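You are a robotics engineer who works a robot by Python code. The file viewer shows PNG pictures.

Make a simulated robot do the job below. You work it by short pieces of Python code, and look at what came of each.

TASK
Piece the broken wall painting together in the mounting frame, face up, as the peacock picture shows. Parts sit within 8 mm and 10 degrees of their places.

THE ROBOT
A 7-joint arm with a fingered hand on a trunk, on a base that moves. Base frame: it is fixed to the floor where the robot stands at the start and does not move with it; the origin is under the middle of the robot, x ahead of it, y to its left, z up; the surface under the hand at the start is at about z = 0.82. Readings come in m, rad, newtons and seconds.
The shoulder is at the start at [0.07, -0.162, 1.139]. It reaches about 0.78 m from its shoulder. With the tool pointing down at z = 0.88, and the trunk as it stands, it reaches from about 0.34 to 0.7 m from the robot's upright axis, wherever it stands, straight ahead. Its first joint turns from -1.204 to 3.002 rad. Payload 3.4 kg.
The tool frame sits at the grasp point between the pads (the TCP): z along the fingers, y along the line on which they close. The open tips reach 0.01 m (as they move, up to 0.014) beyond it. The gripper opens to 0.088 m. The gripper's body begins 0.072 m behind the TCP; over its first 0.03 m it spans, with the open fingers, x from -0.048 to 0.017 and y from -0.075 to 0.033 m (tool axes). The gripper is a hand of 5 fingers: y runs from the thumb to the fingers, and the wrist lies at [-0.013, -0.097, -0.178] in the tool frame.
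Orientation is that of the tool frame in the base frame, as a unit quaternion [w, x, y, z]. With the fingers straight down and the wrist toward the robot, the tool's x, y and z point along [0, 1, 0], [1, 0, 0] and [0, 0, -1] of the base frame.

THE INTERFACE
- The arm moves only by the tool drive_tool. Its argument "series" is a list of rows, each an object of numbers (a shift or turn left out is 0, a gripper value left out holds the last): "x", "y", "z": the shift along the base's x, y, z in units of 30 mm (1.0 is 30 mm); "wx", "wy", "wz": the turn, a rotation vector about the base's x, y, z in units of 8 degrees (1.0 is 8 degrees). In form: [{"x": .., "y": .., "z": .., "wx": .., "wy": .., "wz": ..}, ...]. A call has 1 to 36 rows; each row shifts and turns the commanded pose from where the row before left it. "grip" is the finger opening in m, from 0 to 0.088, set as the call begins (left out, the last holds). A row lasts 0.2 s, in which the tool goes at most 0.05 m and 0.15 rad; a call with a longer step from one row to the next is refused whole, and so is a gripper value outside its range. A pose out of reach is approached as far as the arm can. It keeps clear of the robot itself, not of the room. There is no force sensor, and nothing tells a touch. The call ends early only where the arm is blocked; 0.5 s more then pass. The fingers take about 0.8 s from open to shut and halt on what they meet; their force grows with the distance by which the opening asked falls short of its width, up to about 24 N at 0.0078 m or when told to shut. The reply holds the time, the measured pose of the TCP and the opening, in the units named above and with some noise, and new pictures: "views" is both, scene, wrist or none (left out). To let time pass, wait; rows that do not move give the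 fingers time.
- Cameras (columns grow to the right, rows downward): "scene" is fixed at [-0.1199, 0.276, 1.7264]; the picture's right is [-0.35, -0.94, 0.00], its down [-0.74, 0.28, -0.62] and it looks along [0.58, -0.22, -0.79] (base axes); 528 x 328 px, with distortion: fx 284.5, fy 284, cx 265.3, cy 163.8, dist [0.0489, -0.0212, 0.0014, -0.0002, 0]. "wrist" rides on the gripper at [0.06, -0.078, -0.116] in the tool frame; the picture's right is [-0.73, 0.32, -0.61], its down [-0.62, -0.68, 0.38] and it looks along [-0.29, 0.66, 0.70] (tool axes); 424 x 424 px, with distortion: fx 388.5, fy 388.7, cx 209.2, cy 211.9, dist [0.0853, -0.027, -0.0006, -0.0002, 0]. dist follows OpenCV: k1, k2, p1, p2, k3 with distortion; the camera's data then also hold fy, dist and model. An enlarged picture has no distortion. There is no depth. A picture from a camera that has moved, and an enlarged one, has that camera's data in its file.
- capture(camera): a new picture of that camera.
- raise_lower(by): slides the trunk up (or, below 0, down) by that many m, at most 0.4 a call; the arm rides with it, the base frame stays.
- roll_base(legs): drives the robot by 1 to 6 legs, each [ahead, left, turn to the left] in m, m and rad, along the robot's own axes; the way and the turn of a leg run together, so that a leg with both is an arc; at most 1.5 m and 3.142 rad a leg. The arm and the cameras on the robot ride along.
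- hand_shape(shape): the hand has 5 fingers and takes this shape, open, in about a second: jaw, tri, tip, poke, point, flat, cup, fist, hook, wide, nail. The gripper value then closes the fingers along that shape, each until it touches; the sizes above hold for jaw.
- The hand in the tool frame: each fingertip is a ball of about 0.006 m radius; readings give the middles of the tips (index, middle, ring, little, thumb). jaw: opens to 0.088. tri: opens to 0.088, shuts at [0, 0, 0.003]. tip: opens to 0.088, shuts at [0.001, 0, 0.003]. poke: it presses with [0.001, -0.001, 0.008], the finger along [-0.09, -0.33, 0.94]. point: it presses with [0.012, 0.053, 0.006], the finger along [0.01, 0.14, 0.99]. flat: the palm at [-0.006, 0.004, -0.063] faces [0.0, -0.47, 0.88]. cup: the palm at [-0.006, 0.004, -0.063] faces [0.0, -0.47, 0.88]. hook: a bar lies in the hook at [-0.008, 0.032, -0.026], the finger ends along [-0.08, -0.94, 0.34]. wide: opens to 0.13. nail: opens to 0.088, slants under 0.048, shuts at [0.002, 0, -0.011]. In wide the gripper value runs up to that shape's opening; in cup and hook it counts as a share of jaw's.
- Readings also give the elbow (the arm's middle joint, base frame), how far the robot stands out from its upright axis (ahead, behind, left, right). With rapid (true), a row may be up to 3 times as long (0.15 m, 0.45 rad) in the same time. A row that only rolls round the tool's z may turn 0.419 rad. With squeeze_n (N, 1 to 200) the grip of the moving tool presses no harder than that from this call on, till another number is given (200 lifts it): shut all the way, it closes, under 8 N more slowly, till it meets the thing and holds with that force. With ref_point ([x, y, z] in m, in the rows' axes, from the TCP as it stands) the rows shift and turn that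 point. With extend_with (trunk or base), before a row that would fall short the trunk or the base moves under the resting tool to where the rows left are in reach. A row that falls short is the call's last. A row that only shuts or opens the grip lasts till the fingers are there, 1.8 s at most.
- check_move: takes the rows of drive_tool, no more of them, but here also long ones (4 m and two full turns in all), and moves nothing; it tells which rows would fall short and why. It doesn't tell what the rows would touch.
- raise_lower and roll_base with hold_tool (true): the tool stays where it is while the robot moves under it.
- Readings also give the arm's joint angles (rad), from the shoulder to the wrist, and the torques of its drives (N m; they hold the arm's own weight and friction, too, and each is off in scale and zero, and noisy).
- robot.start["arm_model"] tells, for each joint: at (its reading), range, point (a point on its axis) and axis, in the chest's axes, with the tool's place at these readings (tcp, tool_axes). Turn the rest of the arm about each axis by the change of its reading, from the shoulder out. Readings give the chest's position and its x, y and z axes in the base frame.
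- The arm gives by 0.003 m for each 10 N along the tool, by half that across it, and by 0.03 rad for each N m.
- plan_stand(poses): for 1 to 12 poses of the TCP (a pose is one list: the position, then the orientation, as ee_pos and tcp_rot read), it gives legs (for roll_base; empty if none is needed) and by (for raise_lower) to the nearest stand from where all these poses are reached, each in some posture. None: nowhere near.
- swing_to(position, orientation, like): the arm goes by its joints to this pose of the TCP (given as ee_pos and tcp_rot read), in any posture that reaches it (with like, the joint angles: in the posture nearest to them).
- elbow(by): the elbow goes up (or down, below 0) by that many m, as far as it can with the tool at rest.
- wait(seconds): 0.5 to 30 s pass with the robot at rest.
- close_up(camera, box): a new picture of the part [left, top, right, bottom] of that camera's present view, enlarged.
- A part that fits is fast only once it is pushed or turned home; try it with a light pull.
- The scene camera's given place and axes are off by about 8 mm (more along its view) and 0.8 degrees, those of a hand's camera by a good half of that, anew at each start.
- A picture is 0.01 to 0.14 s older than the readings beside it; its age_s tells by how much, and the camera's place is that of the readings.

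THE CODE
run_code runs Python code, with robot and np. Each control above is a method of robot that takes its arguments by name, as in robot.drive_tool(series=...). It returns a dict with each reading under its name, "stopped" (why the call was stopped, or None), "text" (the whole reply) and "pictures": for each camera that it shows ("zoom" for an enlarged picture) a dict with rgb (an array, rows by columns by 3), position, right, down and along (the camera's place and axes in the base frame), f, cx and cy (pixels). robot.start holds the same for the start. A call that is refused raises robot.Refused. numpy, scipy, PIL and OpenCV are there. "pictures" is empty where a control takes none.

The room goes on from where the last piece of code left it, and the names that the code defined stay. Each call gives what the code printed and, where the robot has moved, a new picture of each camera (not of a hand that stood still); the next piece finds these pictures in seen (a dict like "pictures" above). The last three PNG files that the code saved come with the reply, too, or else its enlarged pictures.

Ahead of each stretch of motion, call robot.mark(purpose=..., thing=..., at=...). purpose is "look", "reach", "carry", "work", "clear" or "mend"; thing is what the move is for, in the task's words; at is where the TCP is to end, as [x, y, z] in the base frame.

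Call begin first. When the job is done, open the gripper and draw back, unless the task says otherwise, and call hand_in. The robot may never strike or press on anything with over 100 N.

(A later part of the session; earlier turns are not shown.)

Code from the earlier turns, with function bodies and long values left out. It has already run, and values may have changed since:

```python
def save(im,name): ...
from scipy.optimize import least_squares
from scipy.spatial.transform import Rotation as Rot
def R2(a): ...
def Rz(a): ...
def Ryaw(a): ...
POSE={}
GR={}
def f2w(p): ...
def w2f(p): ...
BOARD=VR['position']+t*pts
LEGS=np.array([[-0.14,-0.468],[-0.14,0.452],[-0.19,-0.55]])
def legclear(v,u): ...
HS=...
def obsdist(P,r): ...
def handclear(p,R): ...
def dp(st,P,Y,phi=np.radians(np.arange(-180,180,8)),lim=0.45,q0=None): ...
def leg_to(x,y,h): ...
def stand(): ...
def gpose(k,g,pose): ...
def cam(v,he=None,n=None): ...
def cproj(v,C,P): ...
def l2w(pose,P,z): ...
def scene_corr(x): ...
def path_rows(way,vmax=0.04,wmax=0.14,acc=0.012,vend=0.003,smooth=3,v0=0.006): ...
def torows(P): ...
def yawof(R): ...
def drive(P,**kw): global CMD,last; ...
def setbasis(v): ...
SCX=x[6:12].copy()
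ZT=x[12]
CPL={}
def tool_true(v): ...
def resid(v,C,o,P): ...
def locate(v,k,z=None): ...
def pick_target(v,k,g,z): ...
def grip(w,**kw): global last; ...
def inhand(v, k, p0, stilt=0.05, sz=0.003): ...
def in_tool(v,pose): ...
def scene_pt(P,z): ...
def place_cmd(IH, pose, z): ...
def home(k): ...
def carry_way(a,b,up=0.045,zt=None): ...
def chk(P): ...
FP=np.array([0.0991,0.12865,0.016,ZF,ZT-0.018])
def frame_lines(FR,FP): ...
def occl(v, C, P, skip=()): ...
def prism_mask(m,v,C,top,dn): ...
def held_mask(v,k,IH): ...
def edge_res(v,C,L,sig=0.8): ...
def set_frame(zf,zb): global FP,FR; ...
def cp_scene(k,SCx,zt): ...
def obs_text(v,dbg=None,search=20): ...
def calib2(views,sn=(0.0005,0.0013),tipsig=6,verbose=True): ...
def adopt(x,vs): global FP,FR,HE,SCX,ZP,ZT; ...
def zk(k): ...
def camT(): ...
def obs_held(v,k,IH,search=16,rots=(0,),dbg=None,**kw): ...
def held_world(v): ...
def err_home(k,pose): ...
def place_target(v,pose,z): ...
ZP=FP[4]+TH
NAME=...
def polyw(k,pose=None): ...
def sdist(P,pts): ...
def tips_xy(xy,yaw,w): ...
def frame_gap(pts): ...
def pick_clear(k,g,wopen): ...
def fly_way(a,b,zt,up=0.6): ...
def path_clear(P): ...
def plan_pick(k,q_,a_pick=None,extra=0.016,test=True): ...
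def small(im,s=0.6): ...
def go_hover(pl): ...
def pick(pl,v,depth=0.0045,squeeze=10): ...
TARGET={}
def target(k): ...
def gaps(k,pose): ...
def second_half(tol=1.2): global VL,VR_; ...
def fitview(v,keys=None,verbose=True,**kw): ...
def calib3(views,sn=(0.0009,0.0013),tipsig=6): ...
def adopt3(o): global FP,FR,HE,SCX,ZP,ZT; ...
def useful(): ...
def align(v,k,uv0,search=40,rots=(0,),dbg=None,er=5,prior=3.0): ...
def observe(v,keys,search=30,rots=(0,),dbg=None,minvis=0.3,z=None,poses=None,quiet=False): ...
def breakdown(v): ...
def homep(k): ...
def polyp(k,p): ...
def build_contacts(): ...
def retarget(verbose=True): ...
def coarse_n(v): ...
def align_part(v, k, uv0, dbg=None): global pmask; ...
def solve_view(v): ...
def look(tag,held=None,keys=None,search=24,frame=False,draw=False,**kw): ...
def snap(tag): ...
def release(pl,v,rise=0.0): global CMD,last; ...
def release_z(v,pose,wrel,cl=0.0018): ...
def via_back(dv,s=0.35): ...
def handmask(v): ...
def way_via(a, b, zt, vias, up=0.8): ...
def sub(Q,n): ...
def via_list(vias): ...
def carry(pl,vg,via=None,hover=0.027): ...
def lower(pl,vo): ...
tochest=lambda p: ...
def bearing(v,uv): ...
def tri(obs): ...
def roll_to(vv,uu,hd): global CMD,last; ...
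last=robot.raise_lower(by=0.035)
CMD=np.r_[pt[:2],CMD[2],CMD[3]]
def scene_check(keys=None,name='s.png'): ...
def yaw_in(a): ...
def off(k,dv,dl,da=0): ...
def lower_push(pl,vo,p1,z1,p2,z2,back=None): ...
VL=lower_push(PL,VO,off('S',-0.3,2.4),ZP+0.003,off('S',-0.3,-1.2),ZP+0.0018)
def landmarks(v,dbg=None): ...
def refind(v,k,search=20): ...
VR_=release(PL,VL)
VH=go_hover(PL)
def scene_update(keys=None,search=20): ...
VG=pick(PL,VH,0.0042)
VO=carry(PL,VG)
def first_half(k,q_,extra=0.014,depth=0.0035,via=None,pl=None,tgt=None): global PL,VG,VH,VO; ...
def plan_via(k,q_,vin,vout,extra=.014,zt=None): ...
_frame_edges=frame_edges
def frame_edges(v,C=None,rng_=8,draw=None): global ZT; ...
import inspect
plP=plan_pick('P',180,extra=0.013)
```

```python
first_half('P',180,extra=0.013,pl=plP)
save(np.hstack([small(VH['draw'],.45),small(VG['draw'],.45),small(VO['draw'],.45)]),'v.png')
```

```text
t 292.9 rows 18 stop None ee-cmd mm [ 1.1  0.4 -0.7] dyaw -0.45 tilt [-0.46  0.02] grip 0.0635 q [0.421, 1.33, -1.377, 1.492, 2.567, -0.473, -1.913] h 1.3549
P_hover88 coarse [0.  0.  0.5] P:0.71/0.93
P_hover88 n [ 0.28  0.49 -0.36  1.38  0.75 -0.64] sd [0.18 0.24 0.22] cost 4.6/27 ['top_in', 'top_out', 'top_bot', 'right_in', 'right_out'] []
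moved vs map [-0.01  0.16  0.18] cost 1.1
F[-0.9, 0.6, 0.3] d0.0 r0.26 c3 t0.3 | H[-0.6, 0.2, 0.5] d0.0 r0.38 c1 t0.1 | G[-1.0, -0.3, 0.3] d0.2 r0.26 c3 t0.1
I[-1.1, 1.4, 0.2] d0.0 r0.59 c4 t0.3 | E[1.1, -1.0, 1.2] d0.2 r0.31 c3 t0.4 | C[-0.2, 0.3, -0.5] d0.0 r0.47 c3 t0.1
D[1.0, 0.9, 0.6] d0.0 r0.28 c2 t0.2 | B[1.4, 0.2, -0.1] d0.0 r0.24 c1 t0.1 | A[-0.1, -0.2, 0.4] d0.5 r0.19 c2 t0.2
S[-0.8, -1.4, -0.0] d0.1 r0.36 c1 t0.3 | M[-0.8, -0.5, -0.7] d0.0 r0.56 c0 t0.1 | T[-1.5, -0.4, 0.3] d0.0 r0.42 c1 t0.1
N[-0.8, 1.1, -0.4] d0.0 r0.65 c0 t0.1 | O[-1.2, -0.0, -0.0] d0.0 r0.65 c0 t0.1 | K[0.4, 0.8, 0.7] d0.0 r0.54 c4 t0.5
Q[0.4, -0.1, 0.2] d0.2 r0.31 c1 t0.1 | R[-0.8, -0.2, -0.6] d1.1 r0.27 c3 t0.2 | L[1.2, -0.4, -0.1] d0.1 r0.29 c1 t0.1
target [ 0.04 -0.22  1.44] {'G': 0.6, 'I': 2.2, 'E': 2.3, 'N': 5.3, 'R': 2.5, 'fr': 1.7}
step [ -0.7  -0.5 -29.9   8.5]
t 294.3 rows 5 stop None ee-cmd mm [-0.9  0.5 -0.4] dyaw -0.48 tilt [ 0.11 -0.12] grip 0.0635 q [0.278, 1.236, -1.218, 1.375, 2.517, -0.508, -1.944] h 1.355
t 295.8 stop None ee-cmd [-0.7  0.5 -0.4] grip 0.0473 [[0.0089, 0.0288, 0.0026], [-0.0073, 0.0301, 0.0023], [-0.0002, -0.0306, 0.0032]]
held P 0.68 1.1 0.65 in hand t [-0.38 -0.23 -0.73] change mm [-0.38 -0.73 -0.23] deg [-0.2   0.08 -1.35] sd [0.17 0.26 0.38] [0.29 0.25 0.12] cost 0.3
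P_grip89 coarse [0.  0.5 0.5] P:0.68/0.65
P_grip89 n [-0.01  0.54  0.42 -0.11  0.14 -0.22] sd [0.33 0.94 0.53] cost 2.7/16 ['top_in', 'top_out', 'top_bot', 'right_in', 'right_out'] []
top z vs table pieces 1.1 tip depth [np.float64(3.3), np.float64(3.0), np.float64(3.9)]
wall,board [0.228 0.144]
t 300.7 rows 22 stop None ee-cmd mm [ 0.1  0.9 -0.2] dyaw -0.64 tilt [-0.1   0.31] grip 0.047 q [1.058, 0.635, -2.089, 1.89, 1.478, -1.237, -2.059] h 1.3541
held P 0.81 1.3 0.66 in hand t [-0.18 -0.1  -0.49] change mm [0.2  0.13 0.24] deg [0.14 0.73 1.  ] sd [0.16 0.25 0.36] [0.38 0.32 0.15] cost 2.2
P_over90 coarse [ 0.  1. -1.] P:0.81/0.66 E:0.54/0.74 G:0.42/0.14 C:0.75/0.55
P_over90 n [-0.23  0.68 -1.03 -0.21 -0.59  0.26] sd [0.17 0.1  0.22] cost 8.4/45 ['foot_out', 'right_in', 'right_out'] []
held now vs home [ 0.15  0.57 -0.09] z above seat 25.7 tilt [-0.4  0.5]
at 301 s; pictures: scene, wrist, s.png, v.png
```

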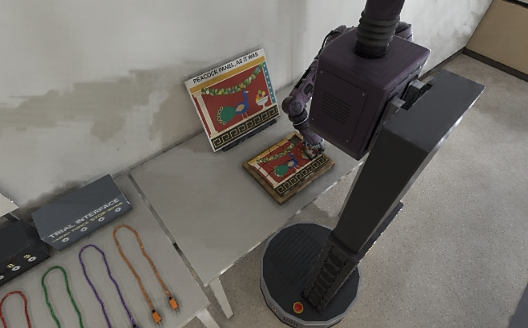

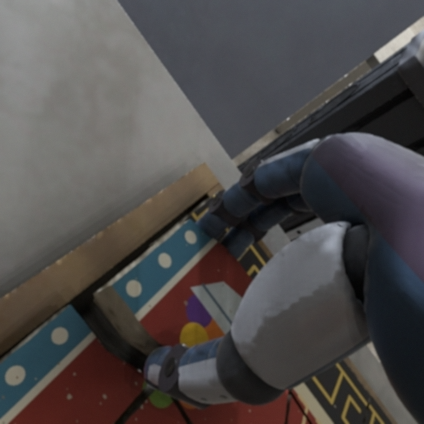

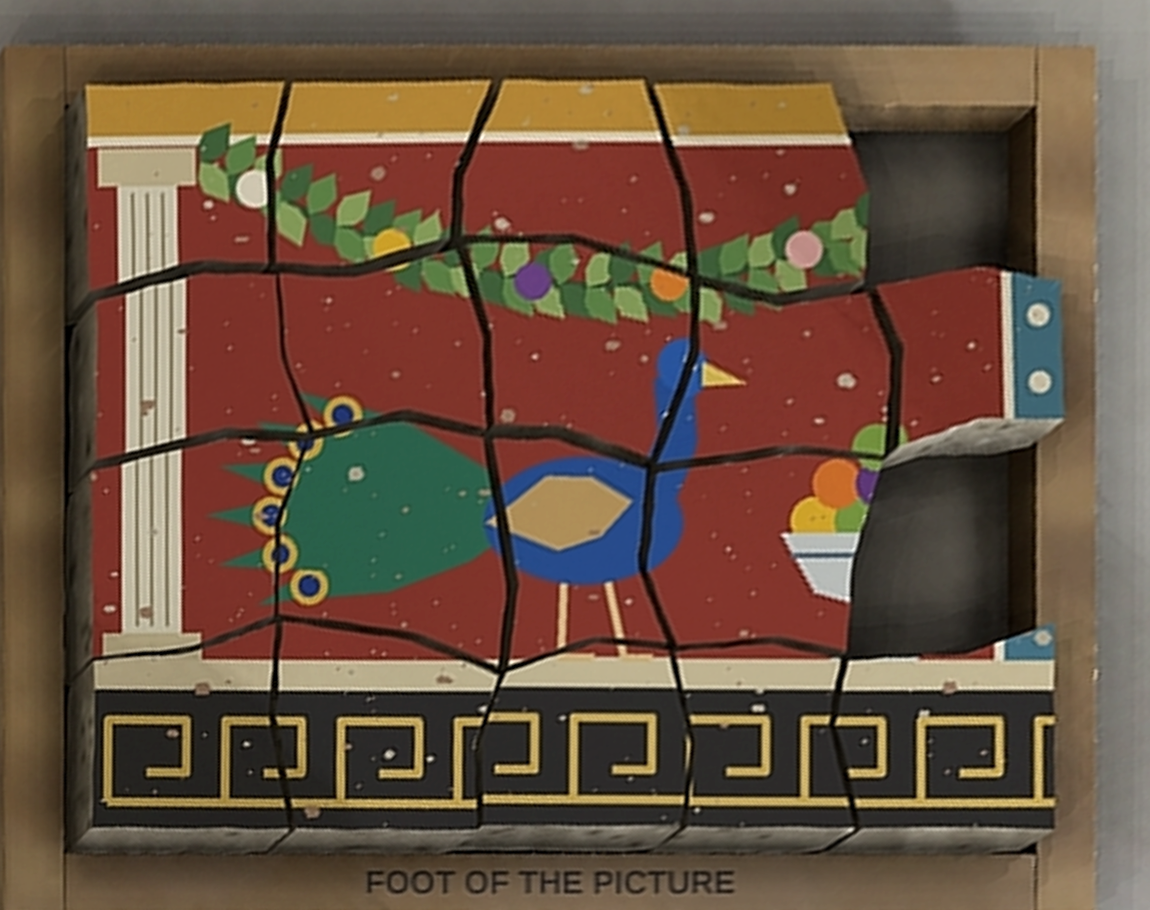

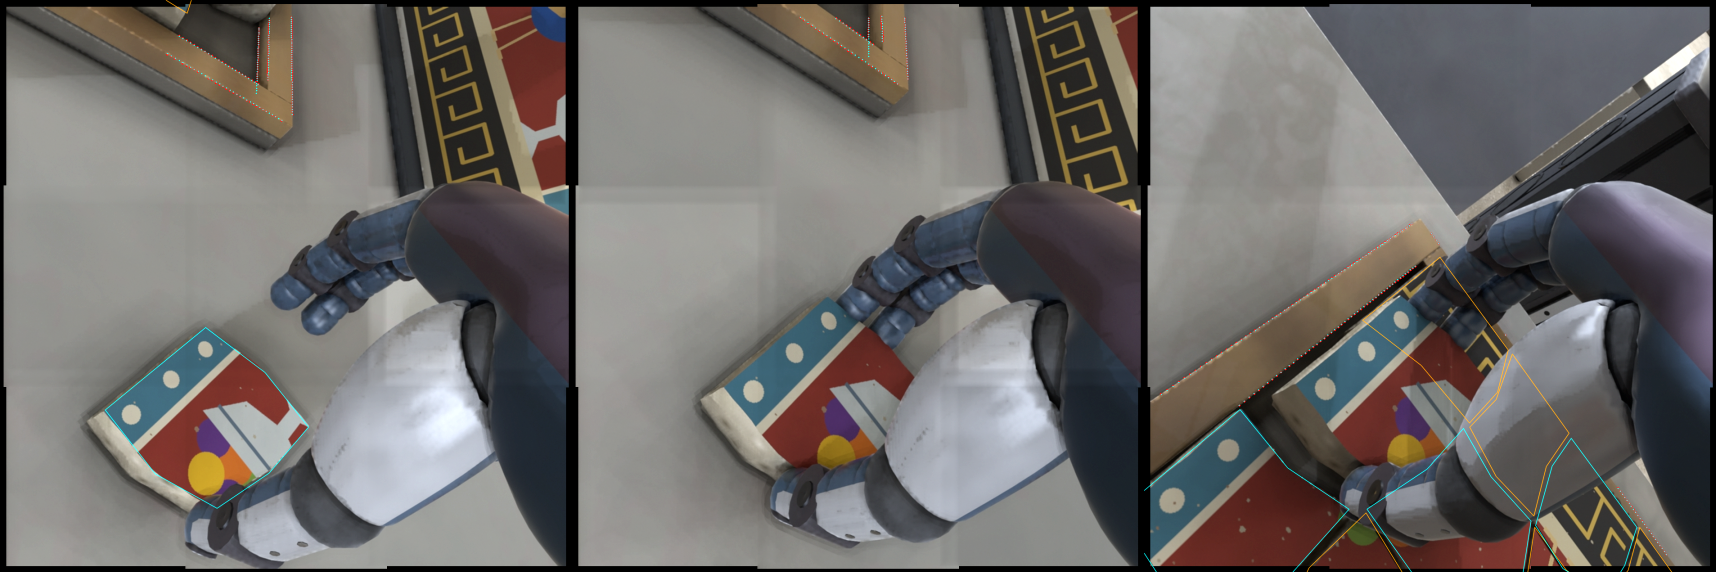

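```python
best=[]
for dv in np.arange(-1.5,1.6,.25):
    for dl in np.arange(-1.5,1.1,.25):
        for dg in np.arange(-1.5,2.1,.5):
            p=off('P',dv,dl,dg); gp=gaps('P',p); best.append((min(gp.values()),dv,dl,dg,gp))
best.sort(key=lambda t:-t[0])
for b in best[:8]: print(b)
print(gaps('P',home('P')))
```

```text
(1.5, np.float64(-0.25), np.float64(-0.75), np.float64(0.5), {'G': 1.5, 'I': 1.7, 'E': 2.9, 'N': 5.5, 'R': 2.8, 'fr': 1.5})
(1.4, np.float64(-0.5), np.float64(-0.75), np.float64(0.5), {'G': 1.5, 'I': 1.4, 'E': 3.1, 'N': 5.4, 'R': 3.0, 'fr': 1.5})
(1.4, np.float64(-0.5), np.float64(-0.5), np.float64(0.0), {'G': 1.4, 'I': 1.4, 'E': 3.1, 'N': 5.1, 'R': 2.8, 'fr': 1.7})
(1.4, np.float64(-0.25), np.float64(-0.75), np.float64(0.0), {'G': 1.6, 'I': 1.5, 'E': 3.0, 'N': 5.4, 'R': 2.8, 'fr': 1.4})
(1.4, np.float64(0.0), np.float64(-0.75), np.float64(0.0), {'G': 1.5, 'I': 1.8, 'E': 2.7, 'N': 5.5, 'R': 2.6, 'fr': 1.4})
(1.4, np.float64(0.0), np.float64(-0.75), np.float64(0.5), {'G': 1.4, 'I': 1.9, 'E': 2.6, 'N': 5.6, 'R': 2.6, 'fr': 1.5})
(1.4, np.float64(0.25), np.float64(-0.75), np.float64(0.0), {'G': 1.4, 'I': 2.0, 'E': 2.5, 'N': 5.7, 'R': 2.4, 'fr': 1.4})
(1.4, np.float64(0.5), np.float64(-0.75), np.float64(0.0), {'G': 1.4, 'I': 2.3, 'E': 2.2, 'N': 5.8, 'R': 2.3, 'fr': 1.4})
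{'G': 0.8, 'I': 2.0, 'E': 2.5, 'N': 4.9, 'R': 2.2, 'fr': 2.2}
at 301 s; pictures: none, as the robot has not moved
```

```python
TARGET['P']=off('P',0.1,-0.75,0.4); print(gaps('P',TARGET['P']))
second_half(1.2); LOOSE={'P','G','E','I'}
```

```text
{'G': 1.4, 'I': 2.0, 'E': 2.6, 'N': 5.6, 'R': 2.5, 'fr': 1.5}
held now vs home [ 0.15  0.57 -0.09] z above seat 25.7 tilt [-0.4  0.5]
release height 11.9 (I) gaps {'G': 1.4, 'I': 2.0, 'E': 2.6, 'N': 5.6, 'R': 2.5, 'fr': 1.5} step [  0.4  -1.3 -13.8   8.6]
t 302.0 rows 4 stop None ee-cmd mm [-0.3  0.9 -1.3] dyaw -0.67 tilt [-0.1   0.31] grip 0.0468 q [1.03, 0.62, -2.093, 1.84, 1.468, -1.223, -2.091] h 1.3541
held P 0.7 1.1 0.67 in hand t [-0.32 -0.24 -0.47] change mm [-0.14 -0.14  0.02] deg [ 0.24 -1.15 -0.6 ] sd [0.15 0.23 0.34] [0.33 0.29 0.14] cost 1.3
  dropped E 34
P_low91 coarse [ 0.   1.5 -0.5] P:0.70/0.67 E:0.69/0.73 G:0.34/0.16 C:0.72/0.65
  dropped E 35
P_low91 n [-0.17  1.21 -0.32 -0.01  0.3   1.03] sd [0.25 0.12 0.23] cost 11.9/34 ['foot_out', 'right_in', 'right_out'] []
held now vs home [ 0.24 -0.05  0.96] z above seat 12.2 tilt [ 0.1 -0.7]
gaps now {'G': 0.5, 'I': 2.5, 'E': 2.1, 'N': 5.2, 'R': 2.1, 'fr': 2.0}
t 303.2 stop None ee-cmd [1.3 0.7 0.1] grip 0.0567 [[0.0083, 0.0329, 0.0039], [-0.0068, 0.0343, 0.004], [-0.0004, -0.0354, 0.0029]]
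held P 0.81 0.9 0.81 in hand t [-0.13 -0.88 12.67] change mm [ 0.2  -0.64  0.95] deg [-0.21  0.35  2.03] sd [0.2  0.29 0.48] [0.37 0.32 0.14] cost 1.1
  dropped E 116
P_rel92 coarse [-1.   1.  -0.5] P:0.81/0.81 E:1.25/0.66 G:0.26/0.14 C:0.75/0.64 I:0.97/0.24
  dropped E 116
P_rel92 n [-0.68  0.96  0.01 -0.   -0.19  1.16] sd [0.23 0.11 0.22] cost 14.0/45 ['foot_out', 'right_in', 'right_out'] []
RESTS P err [ 0.96 -0.33 -1.09] z -0.1 tilt [-0.   0.2] cost 1.3 gaps {'G': 0.7, 'I': 2.5, 'E': 1.9, 'N': 5.9, 'R': 1.8, 'fr': 1.3}
at 303 s; pictures: scene, wrist, v.png
```

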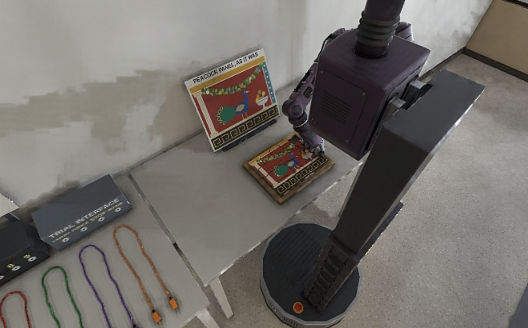

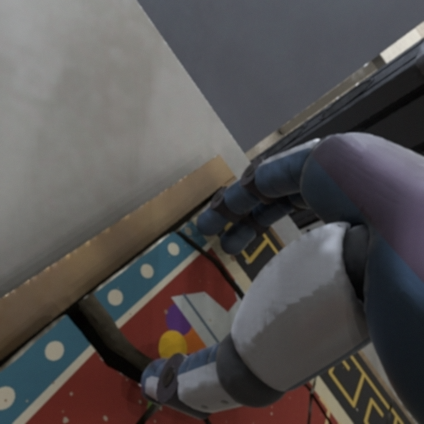

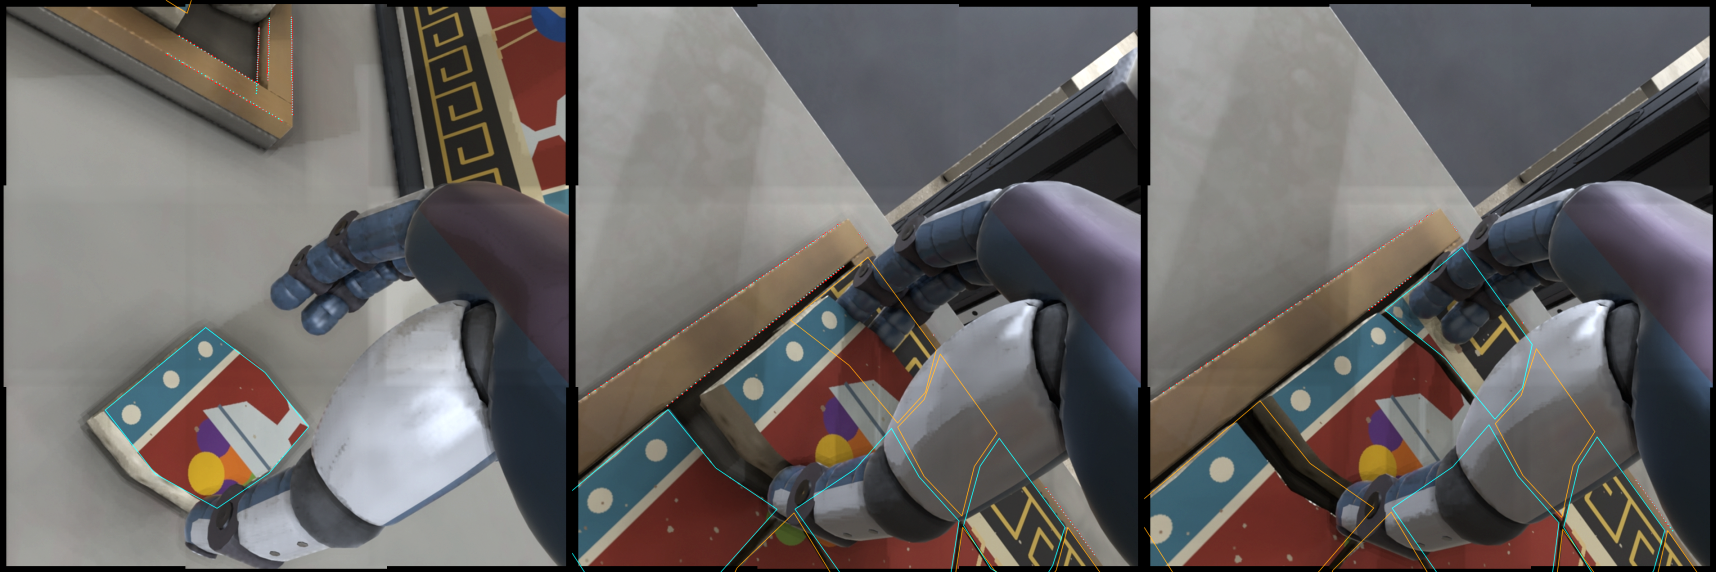

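```python
save(VR_['draw'],'v.png')
print(GR['J']); print(w2f(POSE['J'][:2]))
```

```text
{0: {'psi': np.float64(0.0), 's': np.float64(0.0014999999999999979), 'mid': np.float64(9.954928074488827e-05), 'w': np.float64(0.04656905170703694), 'ang': array([-8.7988,  0.0875,  0.1535]), 'worst': np.float64(8.798777846779824), 'dd': np.float64(-1.2765293521708326e-05), 'cost': np.float64(12.002393541872367)}, 90: {'psi': np.float64(1.6755160819145565), 's': np.float64(-1.734723475976807e-18), 'mid': np.float64(-0.000614887672444258), 'w': np.float64(0.04918398429689583), 'ang': array([ 6.5565, -7.8008, 10.531 ]), 'worst': np.float64(12.855810927032536), 'dd': np.float64(-0.00039576115299677986), 'cost': np.float64(12.329295898061508)}, 180: {'psi': np.float64(3.141592653589793), 's': np.float64(-1.734723475976807e-18), 'mid': np.float64(0.00022228165221892422), 'w': np.float64(0.04721388079215684), 'ang': array([ -1.084 , -10.549 ,   7.3515]), 'worst': np.float64(12.669673070330264), 'dd': np.float64(-0.0002203611213144399), 'cost': np.float64(9.224025522091702)}, -90: {'psi': np.float64(-1.5707963267948966), 's': np.float64(-0.0075), 'mid': np.float64(0.001092113571777029), 'w': np.float64(0.04758079857147411), 'ang': array([ 5.0208, -0.0417,  0.5496]), 'worst': np.float64(5.020835314042765), 'dd': np.float64(0.00020308508233891215), 'cost': np.float64(17.280681805354153)}}
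[0.3259 0.4327]
at 303 s; pictures: v.png
```

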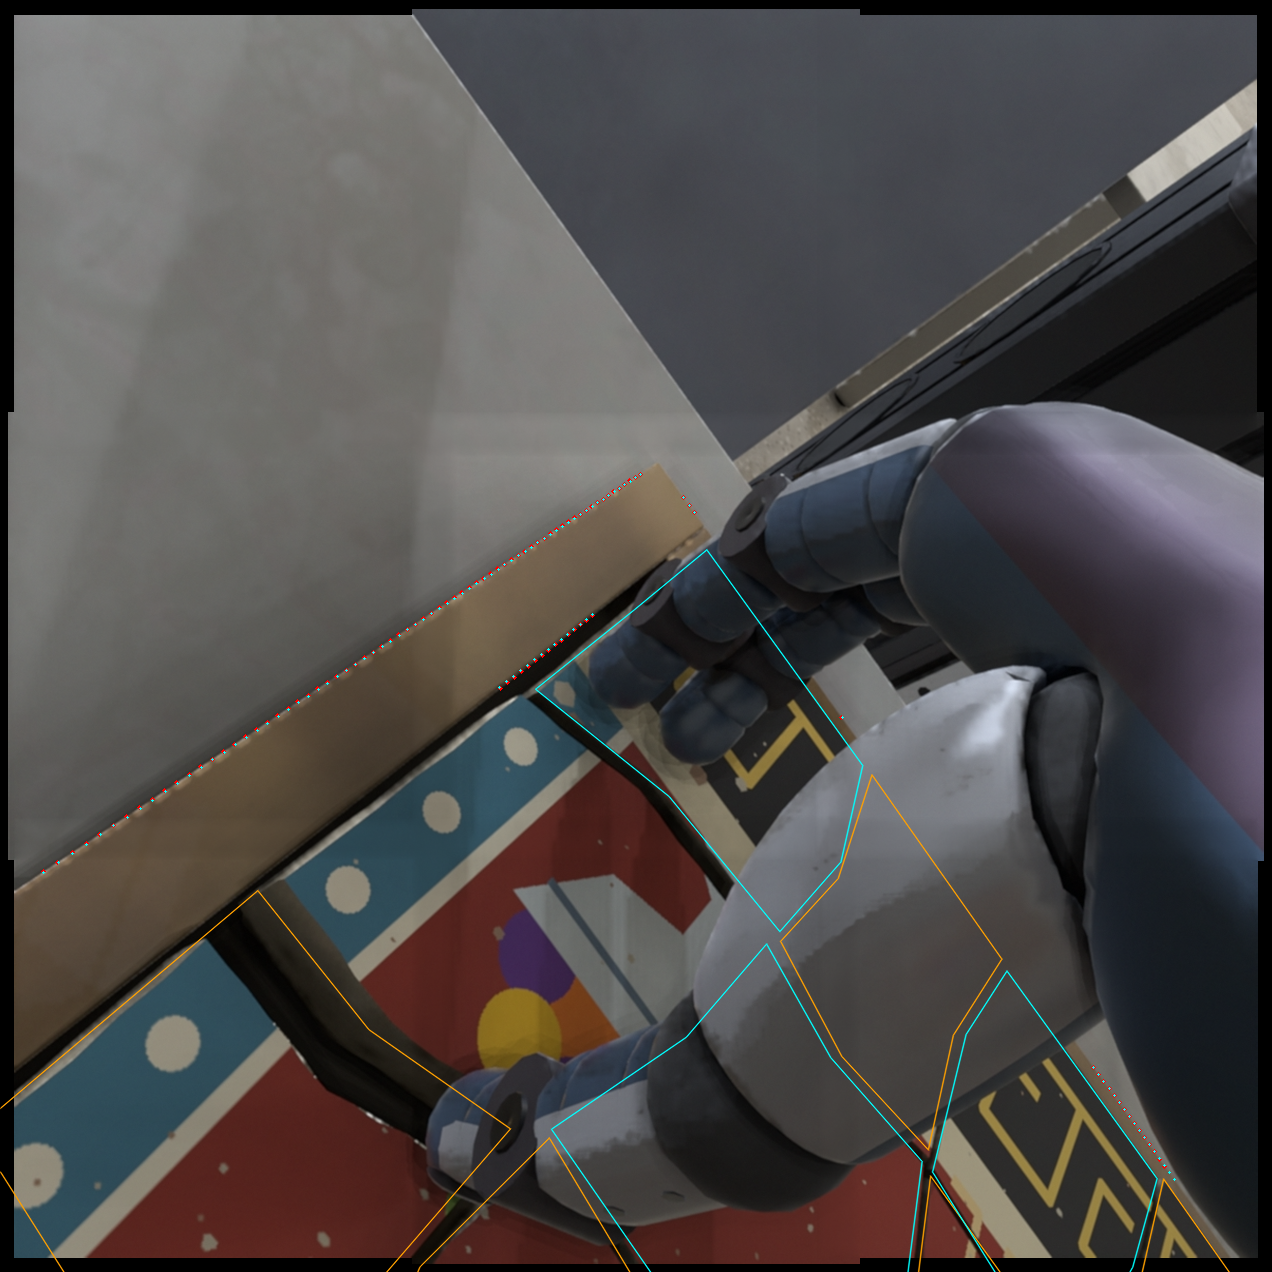

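```python
for nm,v in (('over',VO),('low',VL),('rel',VR_)):
    try:
        p,c=locate(v,'E',ZP); print(nm,err_home('E',p),c)
    except Exception as e: print(nm,e)
print(err_home('E',POSE['E']))
print(last['fingertips'], last['ee_pos'], tool_true(VR_)[0], ZP)
save(np.hstack([small(VO['draw'],.6),small(VL['draw'],.6)]),'v.png')
```

```text
over [ 1.19 -0.97  1.18] 0.42061935330728634
low 'E'
rel 'E'
[ 1.18 -0.98  1.18]
[[0.0083, 0.0329, 0.0039], [-0.0068, 0.0343, 0.004], [-0.021, -0.0059, -0.0509], [-0.0316, -0.0059, -0.0547], [-0.0004, -0.0354, 0.0029]] [0.508, -0.1532, 0.8676] [ 0.5065 -0.1527  0.8675] 0.8550053073618806
at 303 s; pictures: v.png
```

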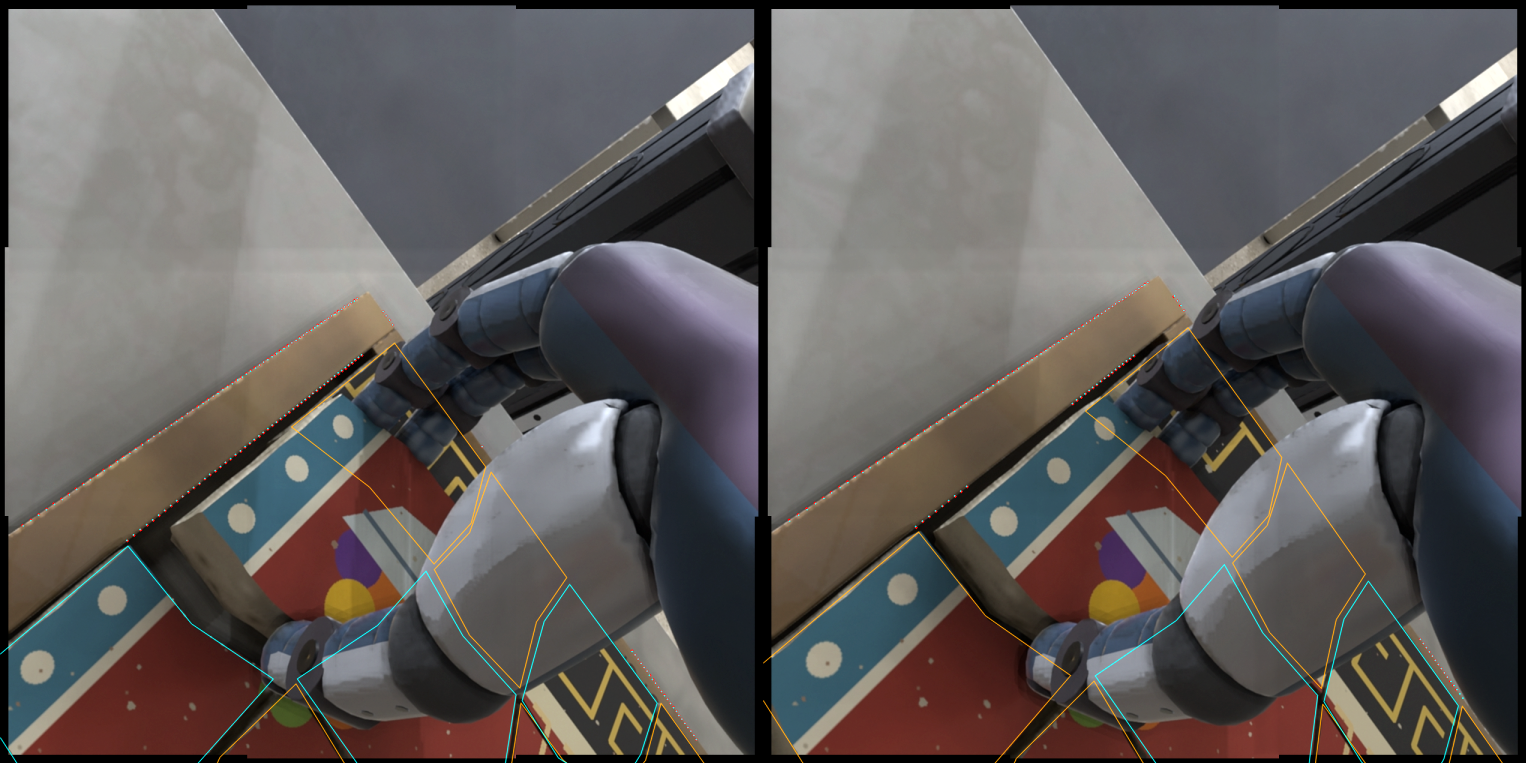

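```python
def fit6(v,k,p0,search=30):
    C=cam(v); o=align(v,k,cproj(v,C,l2w(p0,CPL[k],ZP)),search=search)
    if o is None: print('none'); return
    s=least_squares(lambda p:resid(v,C,o,l2w(p,CPL[k],ZP)),p0,x_scale=[.001,.001,.02])
    s6=least_squares(lambda x:resid(v,C,o,np.c_[CPL[k],np.zeros(4)]@(Rot.from_rotvec([x[3],x[4],0]).as_matrix()@Rz(x[2])).T+[x[0],x[1],ZP+x[5]]),np.r_[s.x,0,0,0],x_scale=[.001,.001,.02,.02,.02,.001])
    print(k,'flat',err_home(k,s.x),'c %.1f'%s.cost,'res %.2f'%o['res'],'| 6dof',err_home(k,s6.x[:3]),'tilt',np.degrees(s6.x[3:5]).round(2),'dz %.1f'%(s6.x[5]*1e3),'c %.1f'%s6.cost)
    return s.x
for v in (VO,VL): fit6(v,'E',POSE['E'])
pE=fit6(VR_,'E',off('E',6,-1,1))
```

```text
E flat [ 1.19 -0.97  1.18] c 0.4 res 0.54 | 6dof [ 1.34 -1.04  1.09] tilt [ 0.07 -0.91] dz 0.5 c 0.0
E flat [ 1.75 -1.03  0.49] c 32.9 res 0.69 | 6dof [ 2.41 -1.37  0.18] tilt [-3.14 -6.52] dz 1.3 c 1.5
E flat [ 9.53 -0.21  2.1 ] c 5.3 res 0.52 | 6dof [ 9.72 -0.31  2.04] tilt [-0.93 -1.78] dz 0.4 c 2.7
at 303 s; pictures: none, as the robot has not moved
```

```python
POSE['E']=pE.copy()
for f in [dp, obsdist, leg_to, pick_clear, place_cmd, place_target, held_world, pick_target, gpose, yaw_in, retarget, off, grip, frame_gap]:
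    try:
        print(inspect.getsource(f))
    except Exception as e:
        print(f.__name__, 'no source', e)
print(HS, FP, LEGS)
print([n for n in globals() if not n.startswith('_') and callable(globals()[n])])
```

```text
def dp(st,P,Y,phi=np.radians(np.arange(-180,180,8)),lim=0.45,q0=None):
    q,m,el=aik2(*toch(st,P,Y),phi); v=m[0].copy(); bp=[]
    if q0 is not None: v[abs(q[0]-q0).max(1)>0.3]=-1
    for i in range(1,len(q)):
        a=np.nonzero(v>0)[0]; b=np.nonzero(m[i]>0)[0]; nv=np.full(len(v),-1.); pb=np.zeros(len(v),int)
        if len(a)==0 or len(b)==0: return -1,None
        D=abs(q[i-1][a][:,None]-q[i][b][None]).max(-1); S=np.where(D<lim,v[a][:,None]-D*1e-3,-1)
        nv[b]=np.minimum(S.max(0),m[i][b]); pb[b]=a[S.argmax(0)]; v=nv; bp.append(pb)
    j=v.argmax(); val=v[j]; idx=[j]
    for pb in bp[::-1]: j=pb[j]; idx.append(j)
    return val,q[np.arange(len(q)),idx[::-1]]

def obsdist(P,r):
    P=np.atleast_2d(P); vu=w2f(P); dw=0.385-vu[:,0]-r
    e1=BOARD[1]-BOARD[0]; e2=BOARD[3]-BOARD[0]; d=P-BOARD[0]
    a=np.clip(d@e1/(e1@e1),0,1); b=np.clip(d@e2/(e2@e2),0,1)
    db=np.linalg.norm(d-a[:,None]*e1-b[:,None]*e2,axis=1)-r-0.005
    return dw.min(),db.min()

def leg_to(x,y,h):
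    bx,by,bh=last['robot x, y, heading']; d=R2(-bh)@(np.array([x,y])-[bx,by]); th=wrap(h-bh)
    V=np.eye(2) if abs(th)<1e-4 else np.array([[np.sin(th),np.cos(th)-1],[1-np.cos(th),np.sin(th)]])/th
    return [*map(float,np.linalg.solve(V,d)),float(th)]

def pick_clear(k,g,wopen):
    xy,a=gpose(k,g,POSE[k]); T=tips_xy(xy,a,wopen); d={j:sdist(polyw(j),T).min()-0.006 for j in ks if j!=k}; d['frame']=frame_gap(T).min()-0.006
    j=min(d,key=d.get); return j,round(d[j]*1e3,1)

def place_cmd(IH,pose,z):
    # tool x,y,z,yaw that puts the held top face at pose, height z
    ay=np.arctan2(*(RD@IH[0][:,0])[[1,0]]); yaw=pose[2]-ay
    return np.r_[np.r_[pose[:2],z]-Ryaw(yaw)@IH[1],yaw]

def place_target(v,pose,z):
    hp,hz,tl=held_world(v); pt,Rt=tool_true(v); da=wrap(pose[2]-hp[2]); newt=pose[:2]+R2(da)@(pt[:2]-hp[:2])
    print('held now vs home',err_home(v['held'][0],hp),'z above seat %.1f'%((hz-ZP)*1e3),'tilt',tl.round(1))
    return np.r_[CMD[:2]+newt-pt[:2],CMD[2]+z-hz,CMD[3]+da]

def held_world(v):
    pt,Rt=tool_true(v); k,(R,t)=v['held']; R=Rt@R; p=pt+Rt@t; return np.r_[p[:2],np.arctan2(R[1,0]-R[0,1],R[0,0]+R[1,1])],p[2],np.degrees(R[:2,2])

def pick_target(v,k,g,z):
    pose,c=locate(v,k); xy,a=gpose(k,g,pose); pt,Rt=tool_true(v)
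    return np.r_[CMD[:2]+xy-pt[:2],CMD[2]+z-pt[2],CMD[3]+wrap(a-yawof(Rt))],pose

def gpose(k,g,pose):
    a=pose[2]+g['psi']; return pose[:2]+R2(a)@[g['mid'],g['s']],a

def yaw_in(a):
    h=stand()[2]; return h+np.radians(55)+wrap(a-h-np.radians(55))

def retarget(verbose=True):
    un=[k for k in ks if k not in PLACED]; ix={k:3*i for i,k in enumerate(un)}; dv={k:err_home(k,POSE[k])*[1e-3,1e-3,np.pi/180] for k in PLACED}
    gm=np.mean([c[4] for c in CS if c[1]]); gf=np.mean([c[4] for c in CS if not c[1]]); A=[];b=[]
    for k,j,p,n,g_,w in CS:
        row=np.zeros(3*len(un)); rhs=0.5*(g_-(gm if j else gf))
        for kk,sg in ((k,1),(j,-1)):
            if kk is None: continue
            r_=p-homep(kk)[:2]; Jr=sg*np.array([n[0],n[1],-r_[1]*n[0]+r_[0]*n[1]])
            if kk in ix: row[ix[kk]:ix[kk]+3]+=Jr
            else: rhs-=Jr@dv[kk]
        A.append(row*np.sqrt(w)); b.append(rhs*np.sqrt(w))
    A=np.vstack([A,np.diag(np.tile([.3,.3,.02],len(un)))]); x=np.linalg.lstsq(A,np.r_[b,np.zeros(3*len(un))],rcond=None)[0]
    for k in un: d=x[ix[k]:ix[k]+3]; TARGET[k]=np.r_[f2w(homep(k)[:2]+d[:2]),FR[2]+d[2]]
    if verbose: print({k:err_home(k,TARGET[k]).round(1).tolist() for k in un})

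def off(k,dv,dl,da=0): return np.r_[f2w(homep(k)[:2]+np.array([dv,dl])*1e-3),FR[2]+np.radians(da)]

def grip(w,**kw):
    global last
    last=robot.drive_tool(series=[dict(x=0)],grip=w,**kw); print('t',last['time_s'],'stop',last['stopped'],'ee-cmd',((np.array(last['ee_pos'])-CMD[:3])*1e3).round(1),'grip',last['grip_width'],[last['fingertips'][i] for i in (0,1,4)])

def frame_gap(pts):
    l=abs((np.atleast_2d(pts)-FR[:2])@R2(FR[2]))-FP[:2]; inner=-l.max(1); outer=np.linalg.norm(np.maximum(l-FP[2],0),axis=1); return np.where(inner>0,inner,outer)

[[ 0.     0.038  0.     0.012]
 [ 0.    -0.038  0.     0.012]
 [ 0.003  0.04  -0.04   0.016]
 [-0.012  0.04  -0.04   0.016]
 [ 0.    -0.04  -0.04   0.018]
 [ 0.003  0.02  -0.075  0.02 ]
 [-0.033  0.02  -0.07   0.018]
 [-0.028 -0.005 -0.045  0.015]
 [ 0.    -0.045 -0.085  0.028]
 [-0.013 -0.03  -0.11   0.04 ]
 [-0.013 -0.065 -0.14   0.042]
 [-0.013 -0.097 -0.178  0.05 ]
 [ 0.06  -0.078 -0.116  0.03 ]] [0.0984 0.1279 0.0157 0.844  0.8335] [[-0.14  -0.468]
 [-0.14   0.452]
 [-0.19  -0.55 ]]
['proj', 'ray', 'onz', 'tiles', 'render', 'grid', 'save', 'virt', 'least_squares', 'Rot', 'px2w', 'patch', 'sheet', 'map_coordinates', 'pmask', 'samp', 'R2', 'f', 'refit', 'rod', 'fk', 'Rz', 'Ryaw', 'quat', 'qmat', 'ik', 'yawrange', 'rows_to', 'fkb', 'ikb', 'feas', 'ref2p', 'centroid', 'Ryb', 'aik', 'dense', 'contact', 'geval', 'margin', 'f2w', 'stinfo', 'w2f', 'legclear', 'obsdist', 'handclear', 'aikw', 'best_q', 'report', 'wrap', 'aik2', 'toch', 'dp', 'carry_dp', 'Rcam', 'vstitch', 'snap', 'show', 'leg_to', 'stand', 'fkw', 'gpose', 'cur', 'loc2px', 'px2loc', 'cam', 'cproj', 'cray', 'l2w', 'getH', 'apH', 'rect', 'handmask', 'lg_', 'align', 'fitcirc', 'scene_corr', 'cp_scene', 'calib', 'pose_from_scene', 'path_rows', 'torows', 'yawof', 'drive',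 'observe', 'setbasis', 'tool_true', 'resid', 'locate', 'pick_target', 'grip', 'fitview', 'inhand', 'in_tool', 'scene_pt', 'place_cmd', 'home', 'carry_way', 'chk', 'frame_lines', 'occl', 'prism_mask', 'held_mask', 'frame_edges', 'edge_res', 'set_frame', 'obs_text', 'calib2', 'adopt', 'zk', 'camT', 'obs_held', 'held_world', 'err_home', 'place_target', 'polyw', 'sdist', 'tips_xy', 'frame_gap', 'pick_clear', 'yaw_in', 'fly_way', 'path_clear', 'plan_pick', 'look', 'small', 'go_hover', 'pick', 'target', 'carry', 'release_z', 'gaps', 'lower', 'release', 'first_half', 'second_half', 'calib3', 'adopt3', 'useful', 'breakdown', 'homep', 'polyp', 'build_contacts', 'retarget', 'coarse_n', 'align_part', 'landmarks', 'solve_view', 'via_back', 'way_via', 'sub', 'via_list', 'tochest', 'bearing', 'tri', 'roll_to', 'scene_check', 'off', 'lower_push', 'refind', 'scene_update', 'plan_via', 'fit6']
at 303 s; pictures: none, as the robot has not moved
```

```python
g=GR['J'][0]; xyJ,aJ=gpose('J',g,POSE['J']); xy2,a2=gpose('J',g,off('J',9,0,0))
print(np.degrees([aJ,a2]),w2f(xyJ),w2f(xy2))
dn=np.r_[xyJ,ZT-0.001,aJ]; ov=np.r_[xy2,ZP+0.026,a2]
for vias in ([(0.03,.28,.42),(0.4,.13,.28),(0.95,.10,.12)],[(0.03,.29,.42),(0.4,.15,.27),(0.95,.10,.14)],[(0.1,.27,.39),(0.6,.13,.22)],[(0.1,.29,.41),(0.6,.14,.25)]):
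    P2=path_rows(way_via(dn,ov,ZP+.042,vias)); print(len(P2),path_clear(P2),path_clear(P2[4:]),path_clear(P2[-1:]))
print(w2f(BOARD),BOARD[:,2])
```

```text
[22.4561 19.2452] [0.3259 0.4312] [0.0817 0.099 ]
18 [0.002 0.087] [0.048 0.087] [0.247 0.108]
17 [0.002 0.081] [0.048 0.081] [0.247 0.108]
17 [0.002 0.075] [0.045 0.075] [0.247 0.108]
17 [0.002 0.078] [0.045 0.078] [0.247 0.108]
[[ 0.3638 -0.1822]
 [ 0.3591  0.1751]
 [ 0.2359  0.1723]
 [ 0.2406 -0.185 ]] [1.1095 1.107  0.8368 0.8392]
at 303 s; pictures: none, as the robot has not moved
```

```python
P2=path_rows(way_via(dn,ov,ZP+.042,[(0.1,.29,.41),(0.6,.14,.25)])); Pd=np.vstack([sub(P2,12),ov-[0,0,.02,0]])
res=[]
for vv in (-0.25,-0.22,-0.19):
    for uu in (0.06,0.09,0.12,0.15,0.18):
        if legclear(vv,uu)<0.03: continue
        for hd in (25,35,45,55):
            for h in (1.354,):
                xy=f2w([vv,-uu]); s_=stand(); 
                b=np.array(last['robot x, y, heading']); offc=R2(-b[2])@(np.array(s_[:2])-b[:2])
                st=[*(xy+R2(np.radians(hd))@offc),np.radians(hd),h]
                val,qq=dp(st,Pd[:,:3],Pd[:,3]); res.append((round(val,3),vv,uu,hd,h,round(legclear(vv,uu),3)))
res.sort(reverse=True)
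for r in res[:25]: print(r)
print(last['robot x, y, heading'],w2f(np.array(last['robot x, y, heading'][:2])),offc,{k:v for k,v in last.items() if k not in('pictures','text')})
```

```text
(np.float64(0.327), -0.19, 0.09, 25, 1.354, np.float64(0.075))
(np.float64(0.32), -0.22, 0.09, 35, 1.354, np.float64(0.081))
(np.float64(0.319), -0.25, 0.06, 45, 1.354, np.float64(0.117))
(np.float64(0.318), -0.22, 0.06, 25, 1.354, np.float64(0.11))
(np.float64(0.313), -0.19, 0.06, 25, 1.354, np.float64(0.105))
(np.float64(0.311), -0.22, 0.06, 35, 1.354, np.float64(0.11))
(np.float64(0.307), -0.25, 0.06, 35, 1.354, np.float64(0.117))
(np.float64(0.303), -0.22, 0.09, 25, 1.354, np.float64(0.081))
(np.float64(0.292), -0.25, 0.09, 55, 1.354, np.float64(0.088))
(np.float64(0.289), -0.25, 0.06, 55, 1.354, np.float64(0.117))
(np.float64(0.284), -0.19, 0.09, 35, 1.354, np.float64(0.075))
(np.float64(0.284), -0.22, 0.09, 45, 1.354, np.float64(0.081))
(np.float64(0.284), -0.25, 0.09, 35, 1.354, np.float64(0.088))
(np.float64(0.275), -0.22, 0.06, 45, 1.354, np.float64(0.11))
(np.float64(0.271), -0.19, 0.12, 35, 1.354, np.float64(0.046))
(np.float64(0.271), -0.19, 0.06, 35, 1.354, np.float64(0.105))
(np.float64(0.27), -0.25, 0.09, 45, 1.354, np.float64(0.088))
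(np.float64(0.264), -0.22, 0.12, 45, 1.354, np.float64(0.052))
(np.float64(0.263), -0.25, 0.09, 25, 1.354, np.float64(0.088))
(np.float64(0.257), -0.22, 0.06, 55, 1.354, np.float64(0.11))
(np.float64(0.256), -0.22, 0.09, 55, 1.354, np.float64(0.081))
(np.float64(0.253), -0.19, 0.09, 45, 1.354, np.float64(0.075))
(np.float64(0.252), -0.19, 0.12, 45, 1.354, np.float64(0.046))
(np.float64(0.249), -0.22, 0.12, 35, 1.354, np.float64(0.052))
(np.float64(0.244), -0.19, 0.06, 45, 1.354, np.float64(0.105))
[0.2463, -0.109, 0.433] [-0.2538 -0.026 ] [ 0.0021 -0.003 ] {'stopped': None, 'time_s': 303.2, 'ee_pos': [0.508, -0.1532, 0.8676], 'tcp_rot': [-0.002, 0.897, -0.441, -0.002], 'grip_width': 0.0567, 'shape': 'tri', 'fingertips': [[0.0083, 0.0329, 0.0039], [-0.0068, 0.0343, 0.004], [-0.021, -0.0059, -0.0509], [-0.0316, -0.0059, -0.0547], [-0.0004, -0.0354, 0.0029]], 'joint angles': [1.031, 0.621, -2.093, 1.843, 1.468, -1.223, -2.089], 'joint torques': [7.69, 1.77, 2.56, 1.95, 0.43, -0.34, 0.0], 'elbow': [0.6444, -0.2795, 1.2054], "joints allow a turn about the tool's z of": [4.014, -1.222], 'trunk travel left (down, up)': [-0.841, 0.099], 'robot x, y, heading': [0.2463, -0.109, 0.433], 'stands out': [0.371, 0.261, 0.261, 0.396], 'chest position': [0.2495, -0.1108, 1.3541], 'chest axes': [[0.9069, 0.4213, -0.0005], [-0.4213, 0.9069, 0.0015], [0.0011, -0.0011, 1.0]]}
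at 303 s; pictures: none, as the robot has not moved
```

```python
res=[]
for vv in (-0.25,-0.23):
    for uu in (0.02,0.05,0.08,0.11):
        for hd in (25,32,40):
            for h in (1.32,1.354,1.39):
                xy=f2w([vv,-uu]); st=[*xy,np.radians(hd),h]
                val,qq=dp(st,Pd[:,:3],Pd[:,3]); res.append((round(float(val),3),vv,uu,hd,h))
res.sort(reverse=True)
for r in res[:14]: print(r)
print([r for r in res if r[4]==1.354][:12])
C=scene_corr(SCX)
z=robot.close_up(camera='scene',box=[290,40,380,110])
save(z['pictures']['zoom']['rgb'],'v.png')
```

```text
(0.351, -0.23, 0.11, 40, 1.39)
(0.342, -0.23, 0.05, 32, 1.354)
(0.338, -0.23, 0.11, 32, 1.39)
(0.317, -0.23, 0.08, 40, 1.354)
(0.309, -0.23, 0.05, 40, 1.354)
(0.304, -0.23, 0.08, 40, 1.39)
(0.304, -0.25, 0.08, 32, 1.354)
(0.303, -0.25, 0.11, 40, 1.39)
(0.294, -0.23, 0.08, 32, 1.354)
(0.29, -0.23, 0.11, 25, 1.39)
(0.282, -0.25, 0.08, 40, 1.354)
(0.278, -0.23, 0.08, 25, 1.354)
(0.278, -0.23, 0.05, 25, 1.354)
(0.26, -0.25, 0.11, 40, 1.354)
[(0.342, -0.23, 0.05, 32, 1.354), (0.317, -0.23, 0.08, 40, 1.354), (0.309, -0.23, 0.05, 40, 1.354), (0.304, -0.25, 0.08, 32, 1.354), (0.294, -0.23, 0.08, 32, 1.354), (0.282, -0.25, 0.08, 40, 1.354), (0.278, -0.23, 0.08, 25, 1.354), (0.278, -0.23, 0.05, 25, 1.354), (0.26, -0.25, 0.11, 40, 1.354), (0.257, -0.25, 0.08, 25, 1.354), (0.242, -0.25, 0.05, 40, 1.354), (0.241, -0.25, 0.11, 32, 1.354)]
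at 303 s; pictures: v.png
```

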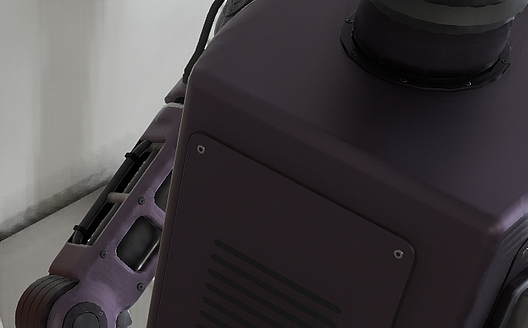

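```python
ST=(-0.235,0.08,35); dh=np.radians(ST[2])-last['robot x, y, heading'][2]
pre=np.r_[f2w([0.14,-0.345]),ZT+0.05,aJ-dh]
P=path_rows(fly_way(CMD,pre,ZP+0.044,0.8)); print(len(P),path_clear(P),chk(P)); print(P.round(3))
b0=np.array(last['robot x, y, heading']); post=f2w([ST[0],-ST[1]])+R2(dh)@(pre[:2]-b0[:2]); print(w2f(post), handclear(np.r_[post,pre[2]],Ryaw(aJ)))
```

```text
32 [0.189 0.135] None
[[ 0.507 -0.154  0.867  3.81 ]
 [ 0.507 -0.154  0.873  3.81 ]
 [ 0.509 -0.155  0.889  3.779]
 [ 0.515 -0.16   0.895  3.677]
 [ 0.524 -0.167  0.897  3.541]
 [ 0.533 -0.174  0.898  3.406]
 [ 0.542 -0.18   0.898  3.27 ]
 [ 0.551 -0.187  0.898  3.134]
 [ 0.56  -0.194  0.898  2.998]
 [ 0.568 -0.2    0.899  2.862]
 [ 0.577 -0.207  0.899  2.726]
 [ 0.586 -0.213  0.899  2.59 ]
 [ 0.595 -0.22   0.899  2.454]
 [ 0.604 -0.227  0.899  2.318]
 [ 0.613 -0.233  0.899  2.182]
 [ 0.621 -0.24   0.899  2.046]
 [ 0.63  -0.247  0.899  1.91 ]
 [ 0.639 -0.253  0.899  1.774]
 [ 0.648 -0.26   0.899  1.638]
 [ 0.657 -0.267  0.899  1.502]
 [ 0.665 -0.273  0.899  1.366]
 [ 0.674 -0.28   0.899  1.23 ]
 [ 0.683 -0.286  0.899  1.094]
 [ 0.692 -0.293  0.898  0.958]
 [ 0.701 -0.3    0.898  0.822]
 [ 0.71  -0.306  0.898  0.687]
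 [ 0.718 -0.313  0.897  0.551]
 [ 0.727 -0.319  0.896  0.426]
 [ 0.733 -0.324  0.895  0.33 ]
 [ 0.737 -0.327  0.894  0.263]
 [ 0.74  -0.329  0.893  0.224]
 [ 0.74  -0.329  0.893  0.214]]
[0.2182 0.3754] (np.float64(0.1102181124842397), np.float64(0.17696595807787413))
at 303 s; pictures: scene, wrist
```

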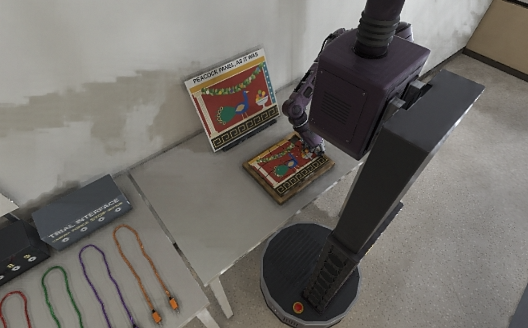

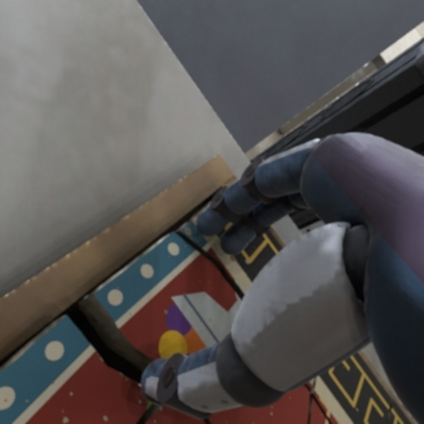

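```python
robot.mark(purpose='reach',thing=NAME['J'],at=[*map(float,xyJ),float(ZT-0.001)])
drive(P); assert last['stopped'] is None
scene_update(search=30)
vpre=look('pre',frame=True); save(small(vpre['draw'],.7),'v.png')
```

```text
t 310.1 rows 31 stop None ee-cmd mm [-0.3  2.7 -1.3] dyaw -0.57 tilt [-0.25  0.06] grip 0.0564 q [1.251, 1.328, -2.37, 1.758, 2.871, 0.538, -0.956] h 1.3524
F[-0.9, 0.6, 0.3] d0.0 r0.26 c3 t0.3 | H[-0.6, 0.2, 0.5] d0.2 r0.38 c1 t0.1 | G[-1.0, -0.1, 0.3] d0.2 r0.25 c2 t0.1
I[-1.1, 1.4, 0.2] d0.0 r0.59 c4 t0.3 | E[9.3, -0.3, 2.2] d0.3 r0.31 c1 t0.3 | C[-0.2, 0.3, -0.5] d0.0 r0.47 c3 t0.1
D[1.0, 0.9, 0.6] d0.0 r0.28 c2 t0.3 | B[1.4, 0.2, -0.1] d0.2 r0.24 c1 t0.0 | A[-0.1, -0.2, 0.4] d0.2 r0.19 c2 t0.2
S[-0.8, -1.4, -0.0] d0.0 r0.36 c1 t0.3 | M[-0.8, -0.5, -0.7] d0.0 r0.56 c0 t0.1 | T[-1.5, -0.4, 0.3] d0.0 r0.43 c1 t0.1
N[-0.8, 1.1, -0.4] d0.0 r0.65 c0 t0.1 | O[-1.2, -0.0, -0.0] d0.0 r0.65 c0 t0.1 | K[0.4, 0.8, 0.7] d0.0 r0.53 c3 t0.5
Q[0.4, -0.1, 0.2] d0.1 r0.31 c1 t0.1 | R[-0.8, -0.2, -0.5] d0.2 r0.27 c2 t0.2 | L[1.2, -0.4, -0.1] d0.2 r0.29 c0 t0.1
P[0.8, -0.4, -1.1] d0.2 r0.49 c0 t0.1
pre93 coarse [0. 0. 0.] J:0.70/0.17
pre93 n [ 0.1   0.29 -0.08  0.03  0.11  0.08] sd [0.95 0.52 0.61] cost 0.2/17 [] []
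at 310 s; pictures: scene, wrist, s.png, v.png
```

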